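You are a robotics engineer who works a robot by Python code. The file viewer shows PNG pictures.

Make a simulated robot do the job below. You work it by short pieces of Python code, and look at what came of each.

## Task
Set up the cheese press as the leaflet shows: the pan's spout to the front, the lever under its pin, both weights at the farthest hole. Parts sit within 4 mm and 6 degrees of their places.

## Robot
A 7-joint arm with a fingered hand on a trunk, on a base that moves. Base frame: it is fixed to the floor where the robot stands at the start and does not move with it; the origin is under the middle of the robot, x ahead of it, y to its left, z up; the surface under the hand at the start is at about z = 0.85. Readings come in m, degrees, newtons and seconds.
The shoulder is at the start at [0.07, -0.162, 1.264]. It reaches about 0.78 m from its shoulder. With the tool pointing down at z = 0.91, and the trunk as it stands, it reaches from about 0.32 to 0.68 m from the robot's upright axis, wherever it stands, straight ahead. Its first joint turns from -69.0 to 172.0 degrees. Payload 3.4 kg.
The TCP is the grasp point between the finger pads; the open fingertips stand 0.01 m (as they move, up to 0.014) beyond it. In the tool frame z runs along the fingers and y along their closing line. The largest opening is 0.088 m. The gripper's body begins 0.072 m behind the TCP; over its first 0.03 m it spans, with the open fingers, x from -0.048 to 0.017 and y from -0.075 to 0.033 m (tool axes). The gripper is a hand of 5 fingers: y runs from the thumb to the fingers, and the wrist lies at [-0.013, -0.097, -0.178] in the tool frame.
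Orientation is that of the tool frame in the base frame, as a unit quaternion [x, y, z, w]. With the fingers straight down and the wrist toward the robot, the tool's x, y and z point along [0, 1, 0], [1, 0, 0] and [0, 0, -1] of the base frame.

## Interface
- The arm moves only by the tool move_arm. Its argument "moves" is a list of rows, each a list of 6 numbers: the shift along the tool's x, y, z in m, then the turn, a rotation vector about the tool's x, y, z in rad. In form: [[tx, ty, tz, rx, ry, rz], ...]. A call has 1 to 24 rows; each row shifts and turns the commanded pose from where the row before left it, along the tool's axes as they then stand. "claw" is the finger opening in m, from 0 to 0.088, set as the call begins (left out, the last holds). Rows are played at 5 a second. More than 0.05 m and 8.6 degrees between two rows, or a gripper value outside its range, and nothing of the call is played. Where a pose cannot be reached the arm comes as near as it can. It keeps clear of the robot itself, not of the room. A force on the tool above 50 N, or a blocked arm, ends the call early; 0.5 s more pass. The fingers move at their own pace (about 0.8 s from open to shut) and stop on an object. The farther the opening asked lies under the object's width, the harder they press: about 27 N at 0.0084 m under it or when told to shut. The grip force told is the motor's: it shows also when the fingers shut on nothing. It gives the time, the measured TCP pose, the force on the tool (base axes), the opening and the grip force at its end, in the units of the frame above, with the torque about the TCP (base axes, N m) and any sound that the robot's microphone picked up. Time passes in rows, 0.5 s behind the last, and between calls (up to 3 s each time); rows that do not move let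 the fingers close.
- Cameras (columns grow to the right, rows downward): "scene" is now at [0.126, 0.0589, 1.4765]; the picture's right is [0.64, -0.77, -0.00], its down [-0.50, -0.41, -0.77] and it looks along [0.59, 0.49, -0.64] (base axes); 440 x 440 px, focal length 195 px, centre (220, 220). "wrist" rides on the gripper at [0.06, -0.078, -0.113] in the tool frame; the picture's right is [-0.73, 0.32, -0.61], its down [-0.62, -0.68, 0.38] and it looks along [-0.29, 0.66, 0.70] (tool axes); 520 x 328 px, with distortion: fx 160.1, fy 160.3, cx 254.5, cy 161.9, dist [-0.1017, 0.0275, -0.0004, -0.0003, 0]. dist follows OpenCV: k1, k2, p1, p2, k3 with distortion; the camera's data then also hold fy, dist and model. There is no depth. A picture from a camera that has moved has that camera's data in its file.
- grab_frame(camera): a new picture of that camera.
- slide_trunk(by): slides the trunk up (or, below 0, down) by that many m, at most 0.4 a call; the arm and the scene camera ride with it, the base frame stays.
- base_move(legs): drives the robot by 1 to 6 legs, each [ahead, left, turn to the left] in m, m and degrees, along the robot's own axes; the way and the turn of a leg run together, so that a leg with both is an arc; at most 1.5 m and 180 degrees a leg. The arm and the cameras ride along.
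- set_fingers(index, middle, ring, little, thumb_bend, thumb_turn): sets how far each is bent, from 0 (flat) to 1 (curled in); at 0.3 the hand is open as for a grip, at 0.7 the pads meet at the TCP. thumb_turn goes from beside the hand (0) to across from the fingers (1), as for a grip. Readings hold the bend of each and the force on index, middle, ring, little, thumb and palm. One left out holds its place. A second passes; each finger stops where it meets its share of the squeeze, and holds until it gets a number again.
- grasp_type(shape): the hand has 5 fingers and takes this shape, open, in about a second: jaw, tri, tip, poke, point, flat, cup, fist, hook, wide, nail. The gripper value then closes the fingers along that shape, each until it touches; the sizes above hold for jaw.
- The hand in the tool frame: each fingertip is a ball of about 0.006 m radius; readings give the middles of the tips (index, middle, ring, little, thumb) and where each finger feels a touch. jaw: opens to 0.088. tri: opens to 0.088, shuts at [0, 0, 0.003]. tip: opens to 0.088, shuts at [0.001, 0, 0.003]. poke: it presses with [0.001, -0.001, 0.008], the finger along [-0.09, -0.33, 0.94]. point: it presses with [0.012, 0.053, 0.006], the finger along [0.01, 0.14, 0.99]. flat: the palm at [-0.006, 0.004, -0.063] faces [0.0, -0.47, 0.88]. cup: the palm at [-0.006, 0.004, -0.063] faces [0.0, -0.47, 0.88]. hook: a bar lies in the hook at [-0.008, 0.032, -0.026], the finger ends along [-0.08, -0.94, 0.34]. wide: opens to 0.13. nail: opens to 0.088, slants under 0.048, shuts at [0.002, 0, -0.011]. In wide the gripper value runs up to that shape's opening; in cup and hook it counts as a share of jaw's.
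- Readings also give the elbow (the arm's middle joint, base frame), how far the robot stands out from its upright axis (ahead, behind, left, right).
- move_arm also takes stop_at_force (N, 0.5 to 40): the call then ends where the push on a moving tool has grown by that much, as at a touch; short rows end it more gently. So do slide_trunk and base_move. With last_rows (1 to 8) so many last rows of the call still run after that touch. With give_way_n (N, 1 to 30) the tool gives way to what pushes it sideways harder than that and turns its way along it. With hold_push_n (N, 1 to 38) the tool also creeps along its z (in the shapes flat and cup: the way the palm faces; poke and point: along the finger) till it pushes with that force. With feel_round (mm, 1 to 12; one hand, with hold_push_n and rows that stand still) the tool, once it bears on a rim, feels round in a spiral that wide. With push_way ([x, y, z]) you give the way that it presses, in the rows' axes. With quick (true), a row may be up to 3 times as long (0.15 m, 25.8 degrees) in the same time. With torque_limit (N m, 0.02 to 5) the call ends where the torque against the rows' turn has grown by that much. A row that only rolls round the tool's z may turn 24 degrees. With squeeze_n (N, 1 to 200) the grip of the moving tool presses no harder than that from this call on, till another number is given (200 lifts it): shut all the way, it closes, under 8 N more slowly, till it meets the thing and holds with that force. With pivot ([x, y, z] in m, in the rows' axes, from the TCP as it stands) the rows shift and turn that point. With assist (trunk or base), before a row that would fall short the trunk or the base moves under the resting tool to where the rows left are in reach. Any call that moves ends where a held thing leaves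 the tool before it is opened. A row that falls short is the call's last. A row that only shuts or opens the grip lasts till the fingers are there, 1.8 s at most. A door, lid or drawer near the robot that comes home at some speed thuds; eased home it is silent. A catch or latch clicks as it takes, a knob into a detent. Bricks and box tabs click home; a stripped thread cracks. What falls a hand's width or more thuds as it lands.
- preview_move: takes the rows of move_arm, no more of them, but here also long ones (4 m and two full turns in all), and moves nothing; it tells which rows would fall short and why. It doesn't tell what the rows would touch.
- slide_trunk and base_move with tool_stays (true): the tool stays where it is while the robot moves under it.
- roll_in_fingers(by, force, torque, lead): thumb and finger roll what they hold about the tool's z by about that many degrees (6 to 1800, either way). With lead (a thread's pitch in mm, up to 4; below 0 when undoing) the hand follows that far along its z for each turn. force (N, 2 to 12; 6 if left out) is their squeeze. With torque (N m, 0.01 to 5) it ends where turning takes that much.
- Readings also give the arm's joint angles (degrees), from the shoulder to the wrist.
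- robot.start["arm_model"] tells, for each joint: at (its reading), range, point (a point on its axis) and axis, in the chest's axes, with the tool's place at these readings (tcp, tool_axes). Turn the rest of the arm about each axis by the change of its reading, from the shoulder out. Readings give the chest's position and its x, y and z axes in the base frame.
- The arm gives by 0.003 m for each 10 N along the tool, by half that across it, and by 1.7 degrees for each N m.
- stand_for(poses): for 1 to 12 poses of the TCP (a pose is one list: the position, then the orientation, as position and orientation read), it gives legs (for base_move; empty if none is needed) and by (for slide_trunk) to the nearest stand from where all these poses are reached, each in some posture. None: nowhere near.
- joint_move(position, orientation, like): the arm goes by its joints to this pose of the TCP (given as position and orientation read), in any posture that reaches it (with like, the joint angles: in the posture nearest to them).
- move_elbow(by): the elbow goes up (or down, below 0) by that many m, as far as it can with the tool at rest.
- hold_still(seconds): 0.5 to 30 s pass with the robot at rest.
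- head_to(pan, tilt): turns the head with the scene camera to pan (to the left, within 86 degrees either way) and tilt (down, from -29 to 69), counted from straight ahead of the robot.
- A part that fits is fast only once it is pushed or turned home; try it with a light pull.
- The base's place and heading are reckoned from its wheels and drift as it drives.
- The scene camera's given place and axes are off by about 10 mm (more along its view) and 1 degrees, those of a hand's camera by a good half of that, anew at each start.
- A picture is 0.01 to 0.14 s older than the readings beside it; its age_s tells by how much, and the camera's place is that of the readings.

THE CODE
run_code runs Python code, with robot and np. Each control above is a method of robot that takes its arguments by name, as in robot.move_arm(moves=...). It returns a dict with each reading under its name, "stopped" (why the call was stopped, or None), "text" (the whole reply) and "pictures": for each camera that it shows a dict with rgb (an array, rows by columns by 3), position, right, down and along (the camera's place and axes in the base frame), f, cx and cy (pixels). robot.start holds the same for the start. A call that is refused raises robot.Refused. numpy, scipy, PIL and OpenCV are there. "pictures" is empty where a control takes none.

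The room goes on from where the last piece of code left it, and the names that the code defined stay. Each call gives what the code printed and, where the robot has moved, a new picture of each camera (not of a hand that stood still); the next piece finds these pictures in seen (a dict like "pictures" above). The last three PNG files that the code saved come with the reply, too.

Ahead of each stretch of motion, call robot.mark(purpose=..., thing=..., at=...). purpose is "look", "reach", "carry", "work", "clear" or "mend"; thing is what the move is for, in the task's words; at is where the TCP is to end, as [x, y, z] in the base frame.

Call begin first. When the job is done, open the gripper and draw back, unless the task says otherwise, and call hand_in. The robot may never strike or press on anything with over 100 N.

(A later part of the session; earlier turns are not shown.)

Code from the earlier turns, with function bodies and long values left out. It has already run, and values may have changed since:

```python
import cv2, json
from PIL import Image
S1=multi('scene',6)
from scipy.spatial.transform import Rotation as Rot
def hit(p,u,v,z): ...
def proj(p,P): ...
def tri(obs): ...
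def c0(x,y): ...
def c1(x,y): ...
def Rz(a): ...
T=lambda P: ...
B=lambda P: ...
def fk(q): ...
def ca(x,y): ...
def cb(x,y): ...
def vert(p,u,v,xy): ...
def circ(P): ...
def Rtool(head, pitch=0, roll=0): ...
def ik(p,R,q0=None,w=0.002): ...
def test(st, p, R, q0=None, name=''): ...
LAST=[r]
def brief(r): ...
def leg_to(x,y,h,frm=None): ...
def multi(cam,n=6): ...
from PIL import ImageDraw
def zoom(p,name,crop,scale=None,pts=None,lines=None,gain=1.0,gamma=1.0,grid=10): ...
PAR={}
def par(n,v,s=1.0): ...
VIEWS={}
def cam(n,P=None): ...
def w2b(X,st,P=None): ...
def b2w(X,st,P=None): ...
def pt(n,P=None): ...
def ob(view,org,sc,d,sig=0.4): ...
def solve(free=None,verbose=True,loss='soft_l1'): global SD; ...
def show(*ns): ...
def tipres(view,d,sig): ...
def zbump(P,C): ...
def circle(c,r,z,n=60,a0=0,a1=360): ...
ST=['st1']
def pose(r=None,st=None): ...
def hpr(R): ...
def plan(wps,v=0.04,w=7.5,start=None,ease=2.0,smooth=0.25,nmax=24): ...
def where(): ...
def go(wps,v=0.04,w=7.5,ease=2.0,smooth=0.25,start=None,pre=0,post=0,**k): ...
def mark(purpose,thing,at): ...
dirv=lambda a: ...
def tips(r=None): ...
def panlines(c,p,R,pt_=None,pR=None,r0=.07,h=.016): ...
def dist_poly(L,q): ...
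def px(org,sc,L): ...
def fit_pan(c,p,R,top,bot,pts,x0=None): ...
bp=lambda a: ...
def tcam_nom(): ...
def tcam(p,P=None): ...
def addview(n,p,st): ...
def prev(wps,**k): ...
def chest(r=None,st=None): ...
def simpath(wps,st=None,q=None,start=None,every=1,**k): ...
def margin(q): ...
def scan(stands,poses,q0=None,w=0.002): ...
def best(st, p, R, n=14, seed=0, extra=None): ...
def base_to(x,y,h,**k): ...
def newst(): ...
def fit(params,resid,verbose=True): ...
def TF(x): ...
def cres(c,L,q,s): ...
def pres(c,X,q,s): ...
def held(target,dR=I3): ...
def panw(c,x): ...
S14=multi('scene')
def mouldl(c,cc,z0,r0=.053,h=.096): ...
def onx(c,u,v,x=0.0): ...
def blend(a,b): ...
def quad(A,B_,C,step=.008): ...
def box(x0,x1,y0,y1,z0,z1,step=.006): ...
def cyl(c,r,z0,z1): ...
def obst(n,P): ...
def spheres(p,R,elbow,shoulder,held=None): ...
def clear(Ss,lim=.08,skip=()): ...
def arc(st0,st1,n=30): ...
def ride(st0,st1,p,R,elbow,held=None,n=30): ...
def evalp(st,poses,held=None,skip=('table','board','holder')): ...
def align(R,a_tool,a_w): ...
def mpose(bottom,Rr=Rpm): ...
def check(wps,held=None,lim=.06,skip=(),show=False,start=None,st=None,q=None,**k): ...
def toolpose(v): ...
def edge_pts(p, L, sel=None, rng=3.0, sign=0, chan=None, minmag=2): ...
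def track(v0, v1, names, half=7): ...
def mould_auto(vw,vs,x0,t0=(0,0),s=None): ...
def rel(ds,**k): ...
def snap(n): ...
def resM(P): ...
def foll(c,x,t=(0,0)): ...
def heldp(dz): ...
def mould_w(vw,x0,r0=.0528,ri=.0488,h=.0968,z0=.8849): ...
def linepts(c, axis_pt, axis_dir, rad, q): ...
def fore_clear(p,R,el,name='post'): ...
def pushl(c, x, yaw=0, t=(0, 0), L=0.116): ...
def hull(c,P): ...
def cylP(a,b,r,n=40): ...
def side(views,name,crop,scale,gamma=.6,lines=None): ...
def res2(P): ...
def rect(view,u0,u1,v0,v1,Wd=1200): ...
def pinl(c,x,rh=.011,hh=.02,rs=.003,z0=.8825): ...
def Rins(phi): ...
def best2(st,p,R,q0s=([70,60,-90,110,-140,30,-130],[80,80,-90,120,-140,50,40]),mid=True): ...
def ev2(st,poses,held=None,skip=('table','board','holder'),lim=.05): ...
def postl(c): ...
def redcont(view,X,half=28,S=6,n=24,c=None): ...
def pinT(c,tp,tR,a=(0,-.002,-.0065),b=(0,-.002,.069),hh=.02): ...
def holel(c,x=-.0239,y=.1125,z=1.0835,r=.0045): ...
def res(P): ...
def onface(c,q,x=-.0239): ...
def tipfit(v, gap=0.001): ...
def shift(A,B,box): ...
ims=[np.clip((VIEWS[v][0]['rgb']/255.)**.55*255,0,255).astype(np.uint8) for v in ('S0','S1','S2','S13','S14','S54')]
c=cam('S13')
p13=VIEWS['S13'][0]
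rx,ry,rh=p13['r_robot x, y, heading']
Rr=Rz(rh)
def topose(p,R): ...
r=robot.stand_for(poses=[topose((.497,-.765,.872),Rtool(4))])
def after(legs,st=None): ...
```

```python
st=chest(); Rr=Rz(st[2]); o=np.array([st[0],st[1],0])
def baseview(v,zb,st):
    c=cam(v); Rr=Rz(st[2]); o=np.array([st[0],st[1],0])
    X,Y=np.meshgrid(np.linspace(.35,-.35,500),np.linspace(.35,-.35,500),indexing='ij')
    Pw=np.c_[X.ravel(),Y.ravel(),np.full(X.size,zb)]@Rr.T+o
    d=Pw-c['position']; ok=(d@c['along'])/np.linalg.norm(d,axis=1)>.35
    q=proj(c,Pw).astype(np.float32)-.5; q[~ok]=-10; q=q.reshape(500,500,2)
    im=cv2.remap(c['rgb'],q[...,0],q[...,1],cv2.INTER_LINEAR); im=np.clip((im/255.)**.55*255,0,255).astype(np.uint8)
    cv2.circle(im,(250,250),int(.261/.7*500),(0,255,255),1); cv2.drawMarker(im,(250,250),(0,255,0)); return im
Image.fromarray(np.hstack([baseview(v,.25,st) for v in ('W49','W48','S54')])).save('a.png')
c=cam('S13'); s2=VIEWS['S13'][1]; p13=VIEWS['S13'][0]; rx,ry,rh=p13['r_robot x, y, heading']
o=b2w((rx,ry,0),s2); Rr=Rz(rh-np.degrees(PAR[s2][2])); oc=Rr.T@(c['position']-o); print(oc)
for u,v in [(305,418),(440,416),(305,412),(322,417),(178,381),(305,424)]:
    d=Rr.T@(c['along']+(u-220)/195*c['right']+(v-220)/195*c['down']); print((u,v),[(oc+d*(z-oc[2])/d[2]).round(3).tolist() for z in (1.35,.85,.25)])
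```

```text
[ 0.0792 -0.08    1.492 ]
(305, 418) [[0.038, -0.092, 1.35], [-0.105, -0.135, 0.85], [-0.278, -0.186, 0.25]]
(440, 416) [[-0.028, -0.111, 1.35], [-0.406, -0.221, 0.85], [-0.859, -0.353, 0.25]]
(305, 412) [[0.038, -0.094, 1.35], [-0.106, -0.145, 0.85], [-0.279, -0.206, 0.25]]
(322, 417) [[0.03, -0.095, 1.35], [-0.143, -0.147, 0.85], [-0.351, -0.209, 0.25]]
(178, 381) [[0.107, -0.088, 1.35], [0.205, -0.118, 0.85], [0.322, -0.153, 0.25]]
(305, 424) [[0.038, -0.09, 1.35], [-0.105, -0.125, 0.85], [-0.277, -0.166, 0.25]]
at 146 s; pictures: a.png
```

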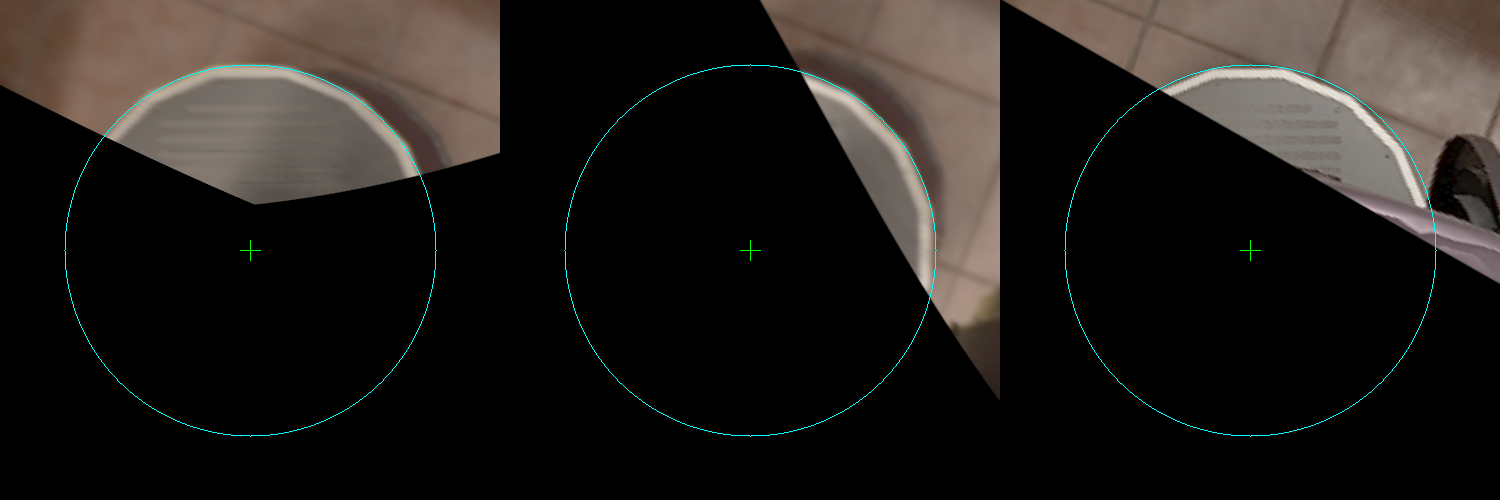

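```python
obst('pin',np.vstack([cylP((-.045,.1125,1.0835),(-.024,.1125,1.0835),.011),cylP((-.035,.1125,1.0835),(-.03,.1125,1.0835),.011),cylP((.024,.1125,1.0835),(.032,.1125,1.0835),.004)]))
st0=chest(); st1=(-.26,-.69,55,1.305)
ev2(st1,{'pick0':((.497,-.765,.872),Rtool(4)),'arr':((.33,-.77,1.18),Rtool(0,0)),'arr2':((.36,-.77,1.18),Rtool(0,8))},skip=('table','board','holder'),lim=.09)
def carry_to(st_from,st_to,p,R):
    dR=Rz(st_to[2]-st_from[2]); return dR@(np.array(p)-[st_from[0],st_from[1],st_from[3]])+[st_to[0],st_to[1],st_to[3]],dR@R
pe,Re=carry_to(st1,st0,(.36,-.77,1.19),Rtool(0,8)); print(pe,hpr(Re))
p0,R0=pose(); Rc=Rz(st0[2]); o=np.array([st0[0],st0[1],st0[3]])
qa,_,_,_=ik(Rc.T@(p0+[-.045,0,0]-o),Rc.T@R0,LAST[0]['joint angles'],w=.02)
qb,e,el=best2(st0,pe,Re); print(qa.round(),qb.round())
J=[]
for s in np.linspace(0,1,7):
    pp,RR,pts=fk(qa+(qb-qa)*s); J.append((Rc@pp+o,Rc@RR)); print(round(s,2),(Rc@pp+o).round(3),(Rc@RR)[:,2].round(2))
wps=[(p0+[-.03,0,0],None,.02)]+J[:-1]+[(pe,Re)]
rows,_=plan(wps,w=8.3,nmax=40); print(len(rows))
q=check(wps,w=8.3,nmax=40,lim=.08)
```

```text
pick0 [  35   69  -75   39  -92   18 -149] m23 e0.000 [ 0.19 -0.82  1.2 ] {'cheese leaflet': 0.054, 'wall': -0.01, 'tray2': 0.051}
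   arr [  63  122  -66  121 -111   65 -115] m16 e0.000 [ 0.07 -0.98  1.38] {}
   arr2 [  70  120  -72  120 -122   64 -112] m17 e0.000 [ 0.07 -0.98  1.36] {}
[-0.1452  0.0453  1.1503] [-33.4   8.    0. ]
[  91.  115. -109.  123. -142.   36.   56.] [  68.  120.  -69.  120. -120.   64. -113.]
0.0 [-0.084  0.113  1.081] [ 1.    0.01 -0.03]
0.17 [-0.084  0.103  1.099] [ 0.97  0.2  -0.12]
0.33 [-0.087  0.094  1.111] [ 0.89  0.34 -0.3 ]
0.5 [-0.096  0.085  1.12 ] [ 0.75  0.39 -0.54]
0.67 [-0.109  0.075  1.127] [ 0.55  0.33 -0.77]
0.83 [-0.126  0.061  1.136] [ 0.33  0.16 -0.93]
1.0 [-0.145  0.045  1.15 ] [ 0.12 -0.08 -0.99]
23
clear {'post': (0.034, 'step', 0, 'sphere', 2), 'pin': (0.028, 'step', 0, 'sphere', 0)} end q [  39.  128.  -59.  120. -119.   46. -100.] elbow [-0.49  0.06  1.41]
at 146 s; pictures: none, as the robot has not moved
```

```python
mark("clear","pin",(-.085,.113,1.082))
p0,R0=pose()
r=go([(p0+[-.045,0,0],None)],v=.02,ease=1.5,pre=3,claw=0.046)
snap(55)
def pinW(c,xh=-.0239): 
    return [hull(c,cylP((xh-.0215,.1125,1.083),(xh,.1125,1.083),.0105))]
zoom(W55,'a.png',(170,150,290,250),scale=10,gamma=.8,lines=pinW(cam('W55'))+postl(cam('W55'))[:2])
zoom(S55,'c.png',(288,188,330,234),scale=22,gamma=.7,lines=pinW(cam('S55')))
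```

```text
stopped: None | time 148.5 | position [0.5116, 0.3217, 1.0841] | force [-0.3, 0.6, 0.6] | wrist_torque [-0.02, -0.01, 0.01] | width 0.0464 | grip_force 0.1 | finger forces [0.0, 0.0, 0.0, 0.0, 0.1, 0.0] | joint angles [89.7, 115.5, -107.4, 123.9, -142.2, 36.5, 56.6] | elbow [0.0975, 0.347, 1.257] | robot x, y, heading [0.0896, 0.799, 5.4] | trunk travel left (down, up) [-0.752, 0.188]
   extra: {"joints allow a turn about the tool's z of": [20.0, -20.0]}
  at [-0.083   0.1148  1.0841] head/pitch/roll [-176.2  -87.9    3.2]
a.png origin 170 150 scale 10
c.png origin 288 188 scale 22
at 149 s; pictures: scene, wrist, a.png, c.png
```

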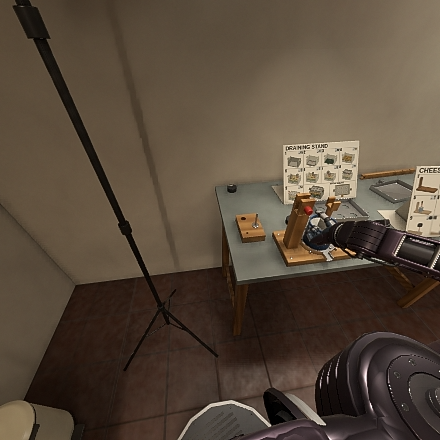

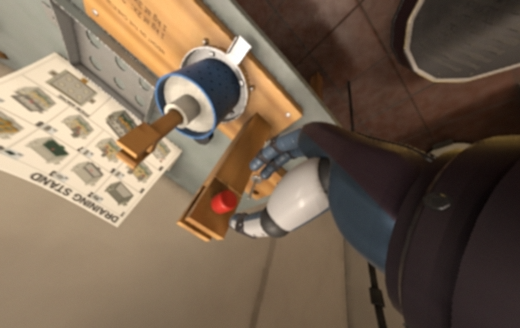

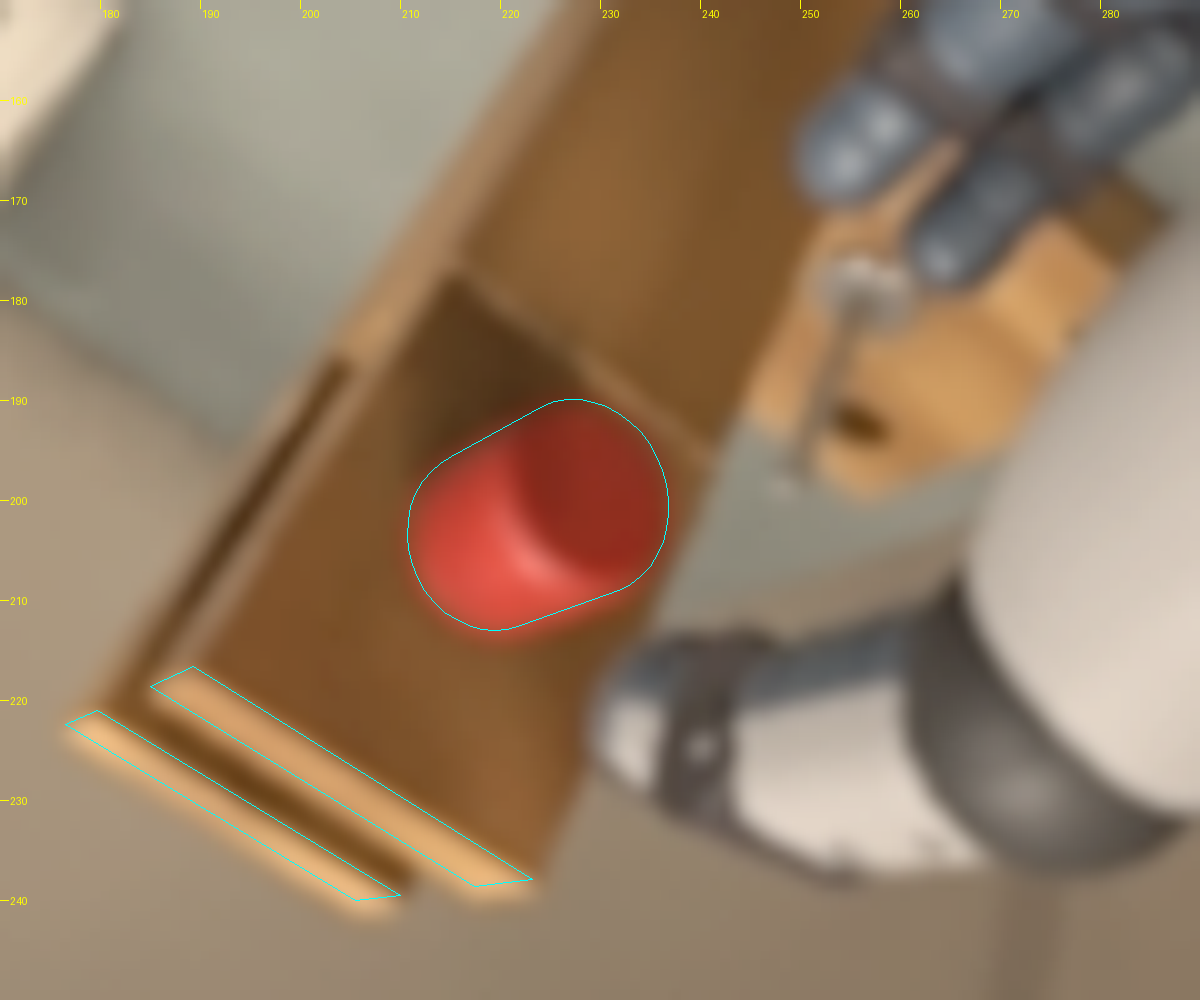

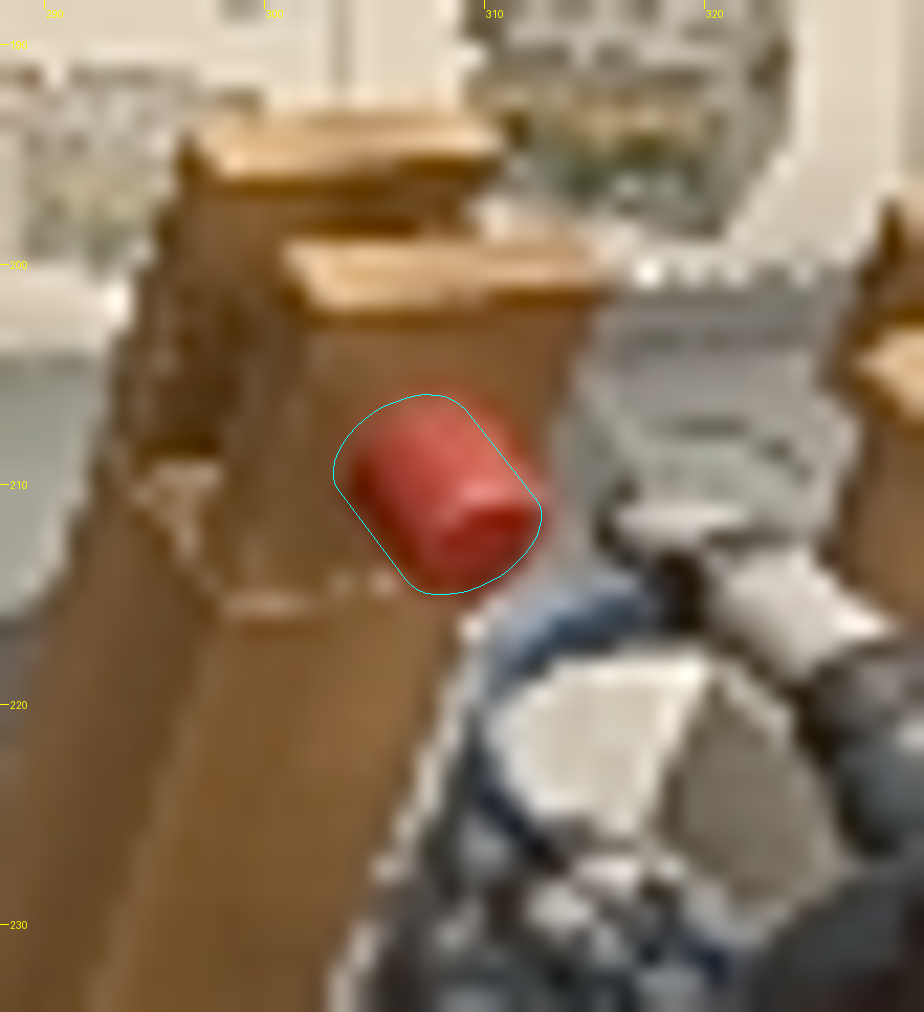

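```python
def planeview(Wv,x,name):
    c=tcam(Wv); Y,Zz=np.meshgrid(np.linspace(-.02,.08,1000),np.linspace(-.09,.02,1100))
    q=proj(c,np.c_[np.full(Y.size,x),Y.ravel(),Zz.ravel()]).astype(np.float32).reshape(1100,1000,2)-.5
    im=cv2.remap(Wv['rgb'],q[...,0],q[...,1],cv2.INTER_CUBIC); im=np.clip((im/255.)**.6*255,0,255).astype(np.uint8)
    im=Image.fromarray(im); d=ImageDraw.Draw(im)
    for y in np.arange(-.02,.081,.01): X=(y+.02)*1e4; d.line([(X,0),(X,1100)],fill=(0,255,255)); d.text((X+2,2),'%.2f'%y,fill=(255,255,0))
    for z in np.arange(-.09,.021,.01): X=(z+.09)*1e4; d.line([(0,X),(1000,X)],fill=(0,255,255)); d.text((2,X+2),'%.2f'%z,fill=(255,255,0))
    im.save(name)
planeview(W55,.007,'a.png'); print(LAST[0]['fingertips'],LAST[0]['bend'])
zoom(W55,'b.png',(240,110,350,200),scale=10,gamma=.6)
```

```text
[[0.0081, 0.0302, 0.0048], [-0.0083, 0.0293, 0.0028], [-0.0211, -0.0061, -0.047], [-0.0299, -0.0071, -0.0524], [-0.0001, -0.0304, 0.0022]] [0.49, 0.49, 0.95, 0.96, 0.49, 1.0]
b.png origin 240 110 scale 10
at 149 s; pictures: a.png, b.png
```

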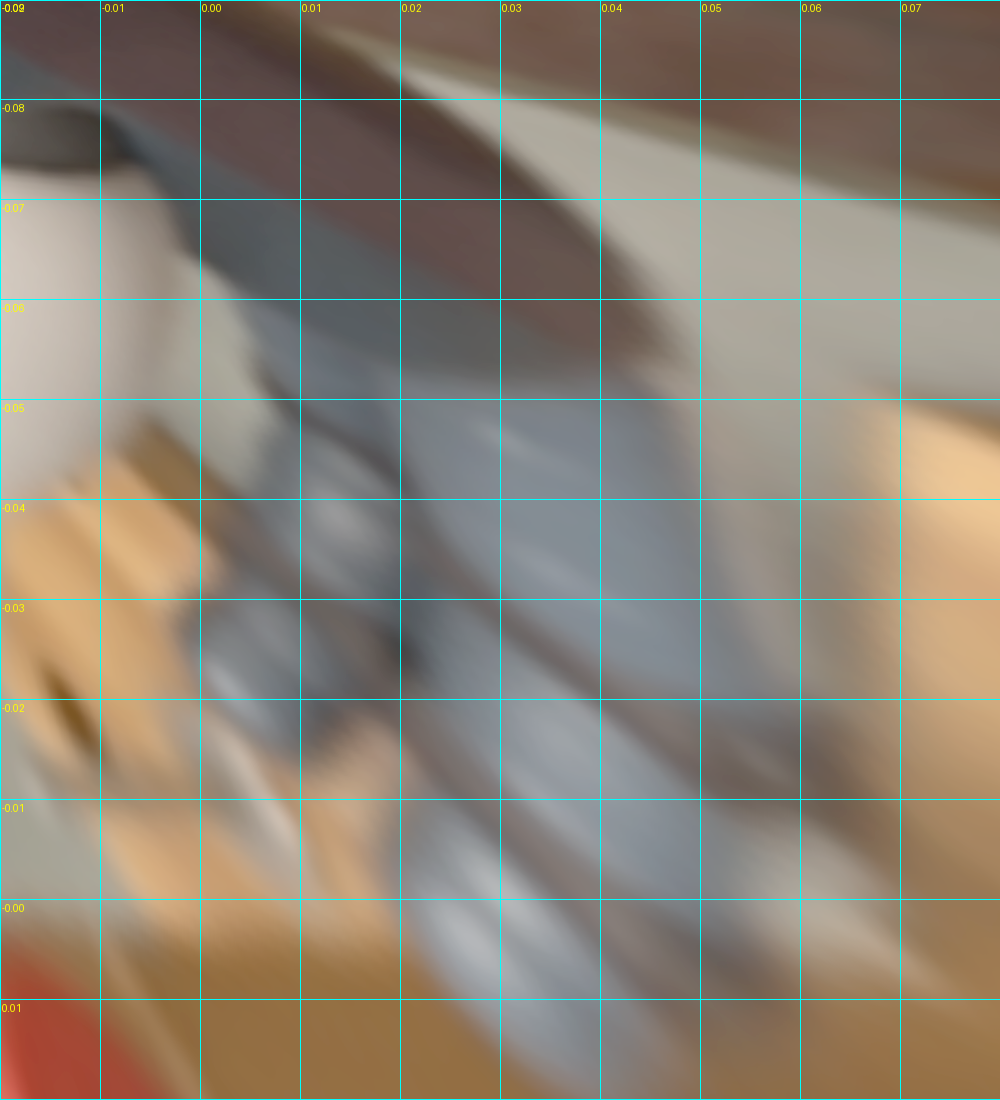

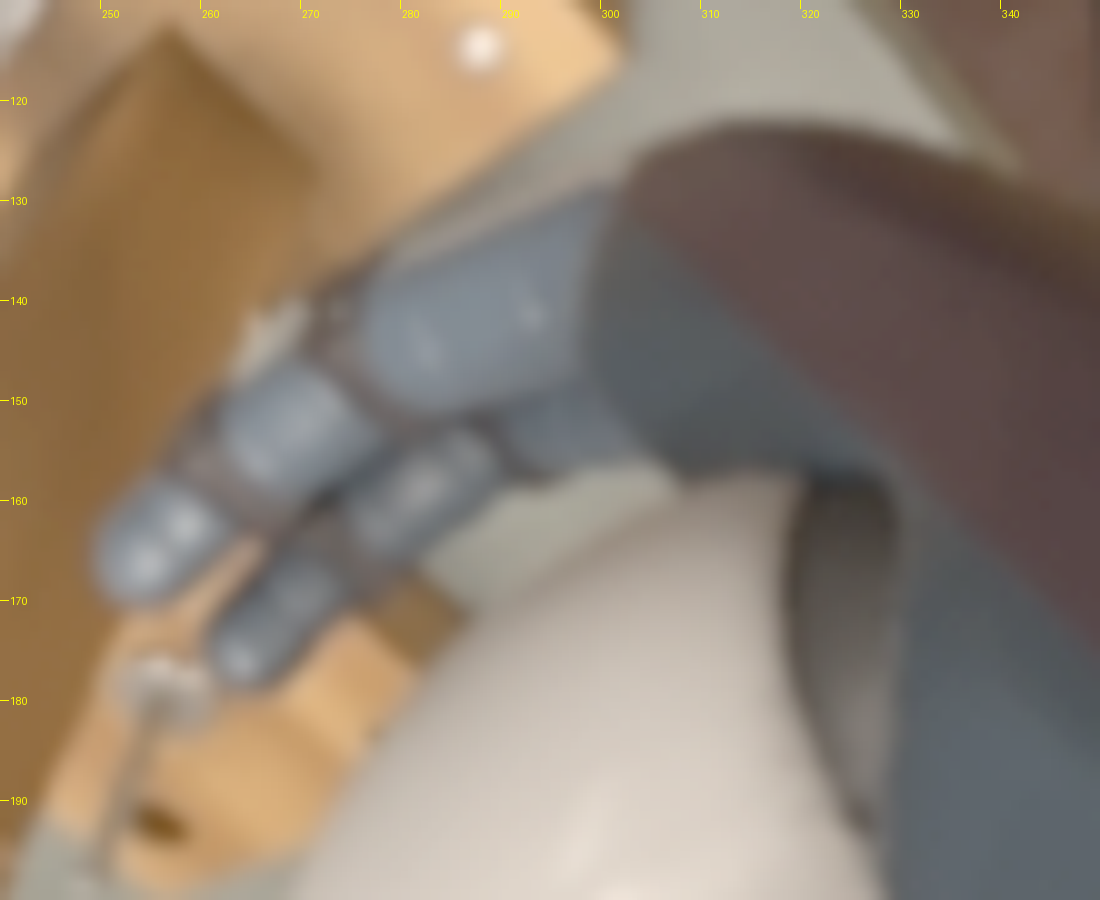

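```python
c=tcam(W55)
for nm,q in (('tip',(254.7,165)),('DIP',(263.5,155.5)),('PIP',(277,144.5)),('prox',(298,140))):
    print(nm,[onface(c,q,x).round(4).tolist() for x in (.007,.009)])
p0,R0=pose()
wps=J[1:-1]+[(pe,Re)]
r=prev(wps,w=8.3)
if 'every row' in r['text']:
    mark("reach","lever",(.497,-.765,.872))
    r=go(wps,w=8.3,claw=0.038)
    snap(56)
    st0=chest(); p,R=pose()
    Ss,tc=ride(st0,(st1[0],st1[1],st1[2],st0[3]),p,R,b2w(LAST[0]['elbow'],ST[0])); print(clear(Ss,.1),tc[::5].round(2),tc[-1])
    zoom(W56,'a.png',(100,60,330,260),scale=5,gamma=.8,lines=pinW(cam('W56'))+postl(cam('W56'))[:2])
```

```text
tip [[0.007, 0.0304, 0.0061], [0.009, 0.0261, 0.0014]]
DIP [[0.007, 0.039, -0.0043], [0.009, 0.0344, -0.0085]]
PIP [[0.007, 0.044, -0.0225], [0.009, 0.0392, -0.026]]
prox [[0.007, 0.0283, -0.0514], [0.009, 0.0242, -0.0537]]
21 rows: every row is in reach
stopped: None | time 153.1 | position [0.4308, 0.2717, 1.1491] | force [0.1, 0.4, 0.5] | wrist_torque [0.03, -0.03, 0.02] | width 0.039 | grip_force 0.1 | finger forces [0.0, 0.0, 0.0, 0.0, 0.2, 0.0] | joint angles [20.2, 137.9, -57.1, 120.7, -124.0, 29.7, -84.0] | elbow [0.1379, 0.4168, 1.4693] | robot x, y, heading [0.0896, 0.799, 5.4] | trunk travel left (down, up) [-0.752, 0.188]
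   extra: {"joints allow a turn about the tool's z of": [140.0, -120.0]}
  at [-0.1467  0.0442  1.1491] head/pitch/roll [-33.6   8.    0.2]
{'cheese leaflet': (0.051, 'step', 17, 'sphere', 2)} [[-0.15  0.04  1.15]
 [-0.09 -0.12  1.15]
 [-0.03 -0.27  1.15]
 [ 0.06 -0.42  1.15]
 [ 0.15 -0.55  1.15]
 [ 0.26 -0.68  1.15]] [ 0.3588 -0.7729  1.1491]
a.png origin 100 60 scale 5
at 153 s; pictures: scene, wrist, a.png
```

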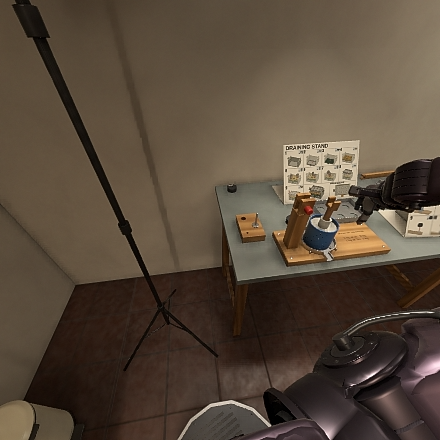

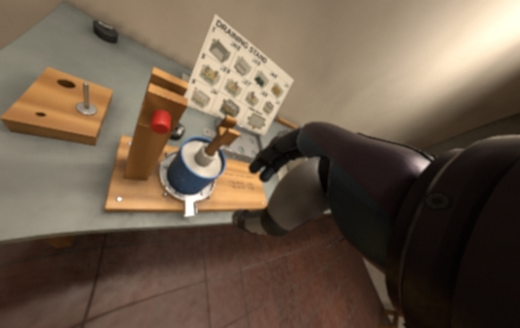

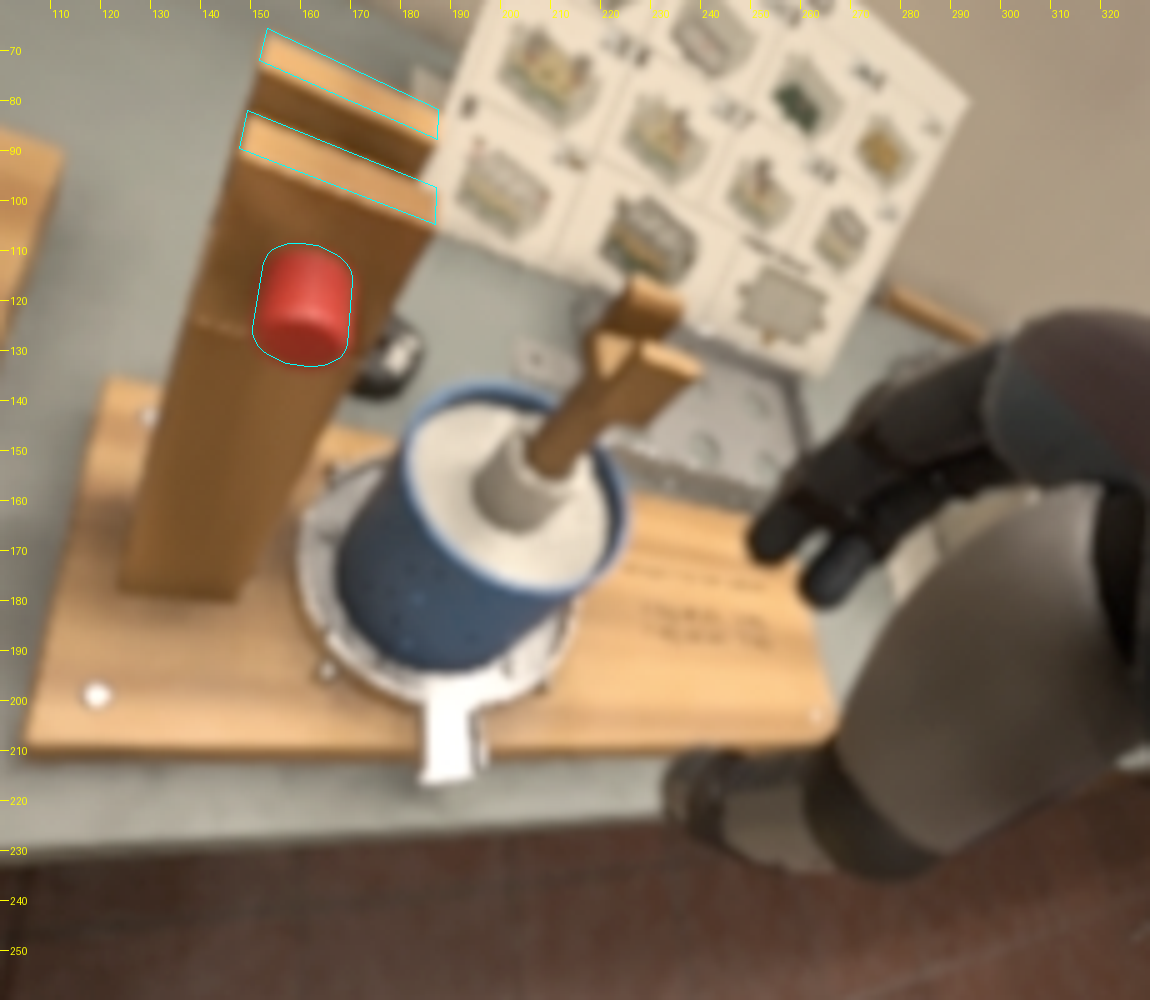

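```python
r=robot.slide_trunk(by=0.04); brief(r)
r=base_to(-.268,-.69,55)
r=robot.head_to(pan=-55,tilt=45); brief(r)
snap(57)
names=['dlTL','dlTR','dlBL','dlBR','dlKR','clTL','clTR','clBL','clBR','clKL','clKR','nut','trBL','trBR','w1','w2','scrFR','scrBR','ptFL','th1','th2','th3','th4','th5','th6','ear1','ear2']
X=np.array([pt(n) for n in names])
zoom(S57,'a.png',(0,100,440,440),scale=3,gamma=.8,pts=proj(cam('S57'),X))
zoom(W57,'b.png',(60,0,400,328),scale=3,gamma=.8,pts=proj(cam('W57'),X))
print({n:proj(cam('S57'),pt(n))[0].round(1).tolist() for n in names})
```

```text
stopped: None | time 154.1 | position [0.4306, 0.272, 1.1879] | force [0.5, 0.7, -0.5] | wrist_torque [0.01, -0.01, -0.02] | width 0.039 | grip_force 0.0 | finger forces [0.0, 0.0, 0.0, 0.1, 0.1, 0.1] | joint angles [20.3, 137.8, -57.1, 120.5, -123.8, 29.7, -84.2] | elbow [0.1392, 0.4156, 1.5062] | robot x, y, heading [0.0896, 0.799, 5.4] | trunk travel left (down, up) [-0.792, 0.148]
leg [-0.439 -1.134 33.376]
stopped: None | time 161.0 | position [0.7042, -0.629, 1.1901] | force [0.1, 0.0, 0.1] | wrist_torque [-0.04, -0.01, 0.01] | width 0.039 | grip_force 0.1 | finger forces [0.0, 0.0, 0.1, 0.0, 0.0, 0.0] | joint angles [20.3, 137.9, -56.9, 120.7, -123.8, 29.8, -84.1] | elbow [0.3824, -0.673, 1.5065] | robot x, y, heading [0.1237, -0.3846, 39.6] | trunk travel left (down, up) [-0.79, 0.15]
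  at [ 0.3675 -0.7442  1.1901] head/pitch/roll [0.4 8.1 0.2]
stopped: None | time 162.3 | position [0.7028, -0.629, 1.1889] | force [0.2, 0.0, 0.3] | wrist_torque [0.0, -0.01, 0.01] | width 0.039 | grip_force 0.0 | finger forces [0.0, 0.1, 0.1, 0.0, 0.0, 0.0] | joint angles [20.2, 137.8, -57.0, 120.5, -123.8, 29.7, -84.1] | elbow [0.3824, -0.673, 1.5065] | robot x, y, heading [0.1236, -0.3845, 39.6] | trunk travel left (down, up) [-0.79, 0.15]
a.png origin 0 100 scale 3
b.png origin 60 0 scale 3
{'dlTL': [50.5, 184.5], 'dlTR': [164.3, 185.0], 'dlBL': [66.2, 259.8], 'dlBR': [170.1, 260.8], 'dlKR': [177.5, 226.7], 'clTL': [147.3, 256.3], 'clTR': [324.6, 278.7], 'clBL': [150.3, 352.0], 'clBR': [301.6, 381.0], 'clKL': [172.3, 289.9], 'clKR': [292.5, 307.5], 'nut': [347.2, 375.2], 'trBL': [203.7, 244.0], 'trBR': [255.6, 238.0], 'w1': [33.7, 290.7], 'w2': [34.7, 223.1], 'scrFR': [81.3, 372.4], 'scrBR': [103.9, 318.8], 'ptFL': [-163.5, 320.5], 'th1': [92.1, 292.2], 'th2': [101.4, 274.7], 'th3': [111.2, 292.9], 'th4': [118.6, 275.6], 'th5': [129.3, 294.1], 'th6': [136.4, 276.5], 'ear1': [76.4, 282.3], 'ear2': [154.1, 285.9]}
at 162 s; pictures: scene, wrist, a.png, b.png
```

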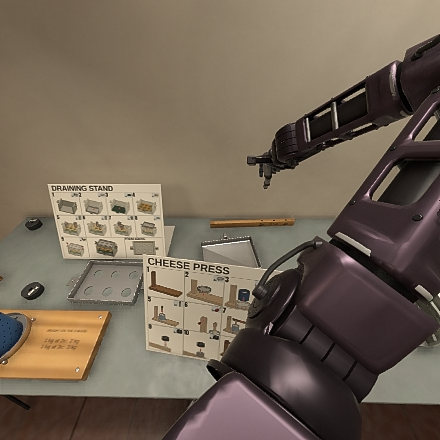

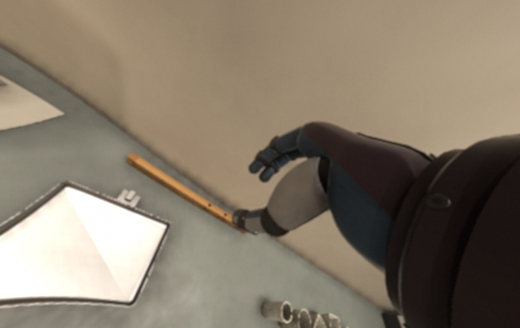

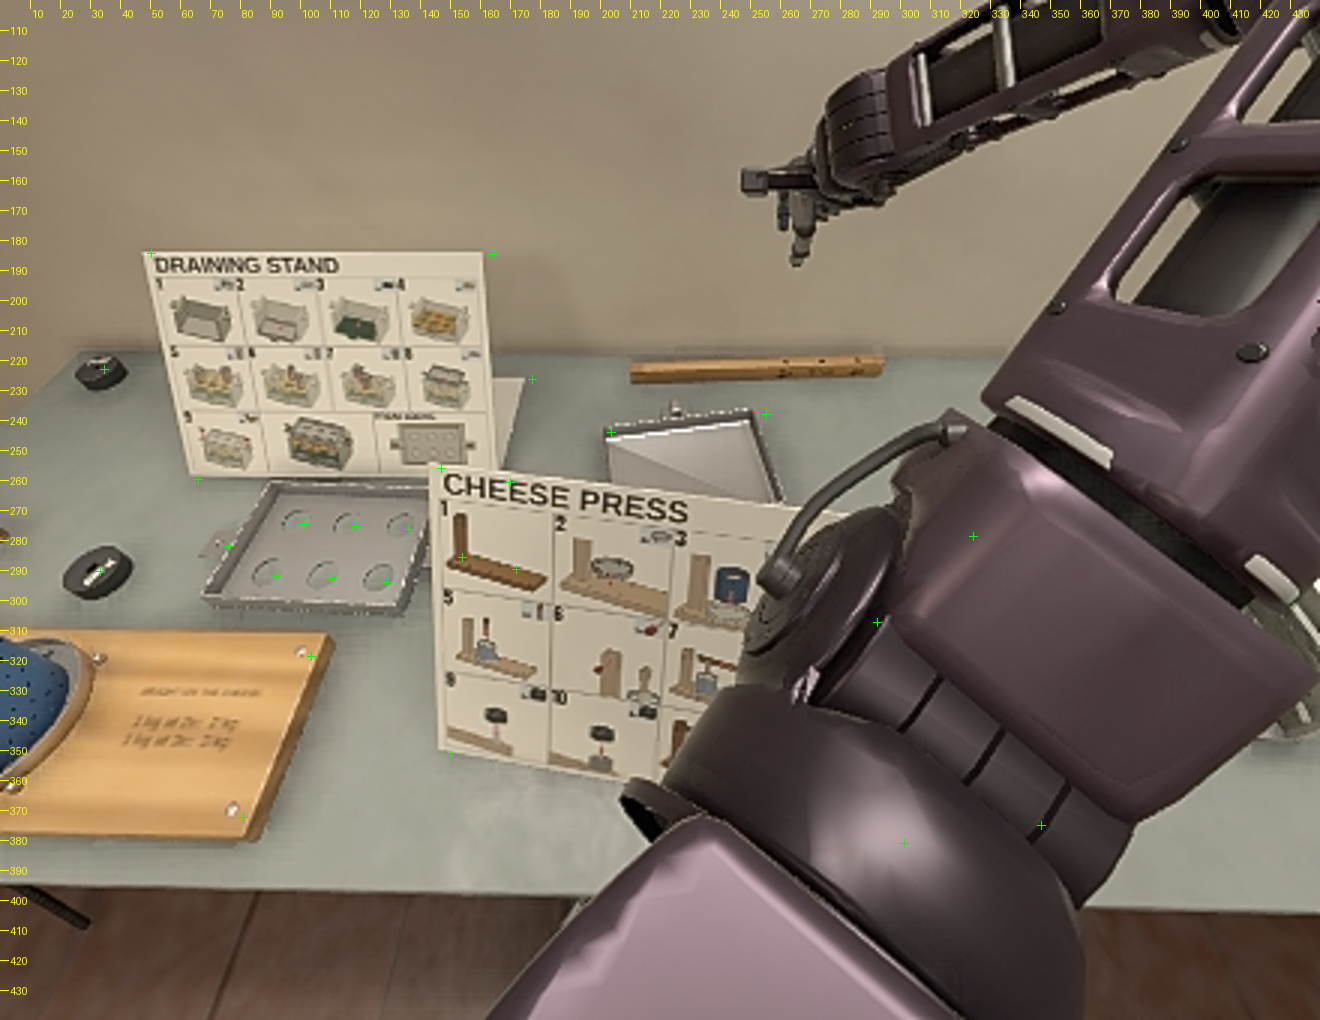

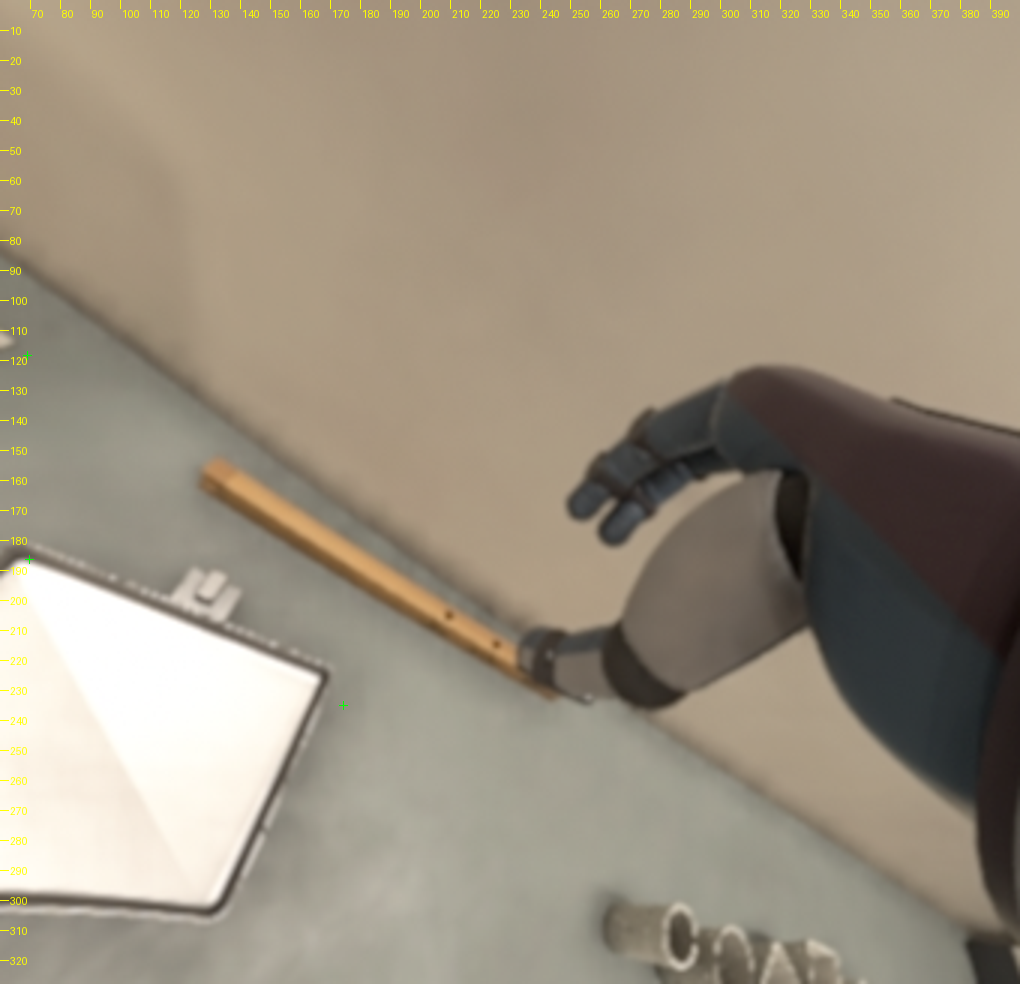

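```python
zoom(S57,'a.png',(10,175,190,385),scale=6,gamma=.8)
zoom(S57,'b.png',(195,208,305,250),scale=12,gamma=.8)
zoom(W57,'c.png',(115,140,255,245),scale=10,gamma=.8)
```

```text
a.png origin 10 175 scale 6
b.png origin 195 208 scale 12
c.png origin 115 140 scale 10
at 162 s; pictures: a.png, b.png, c.png
```

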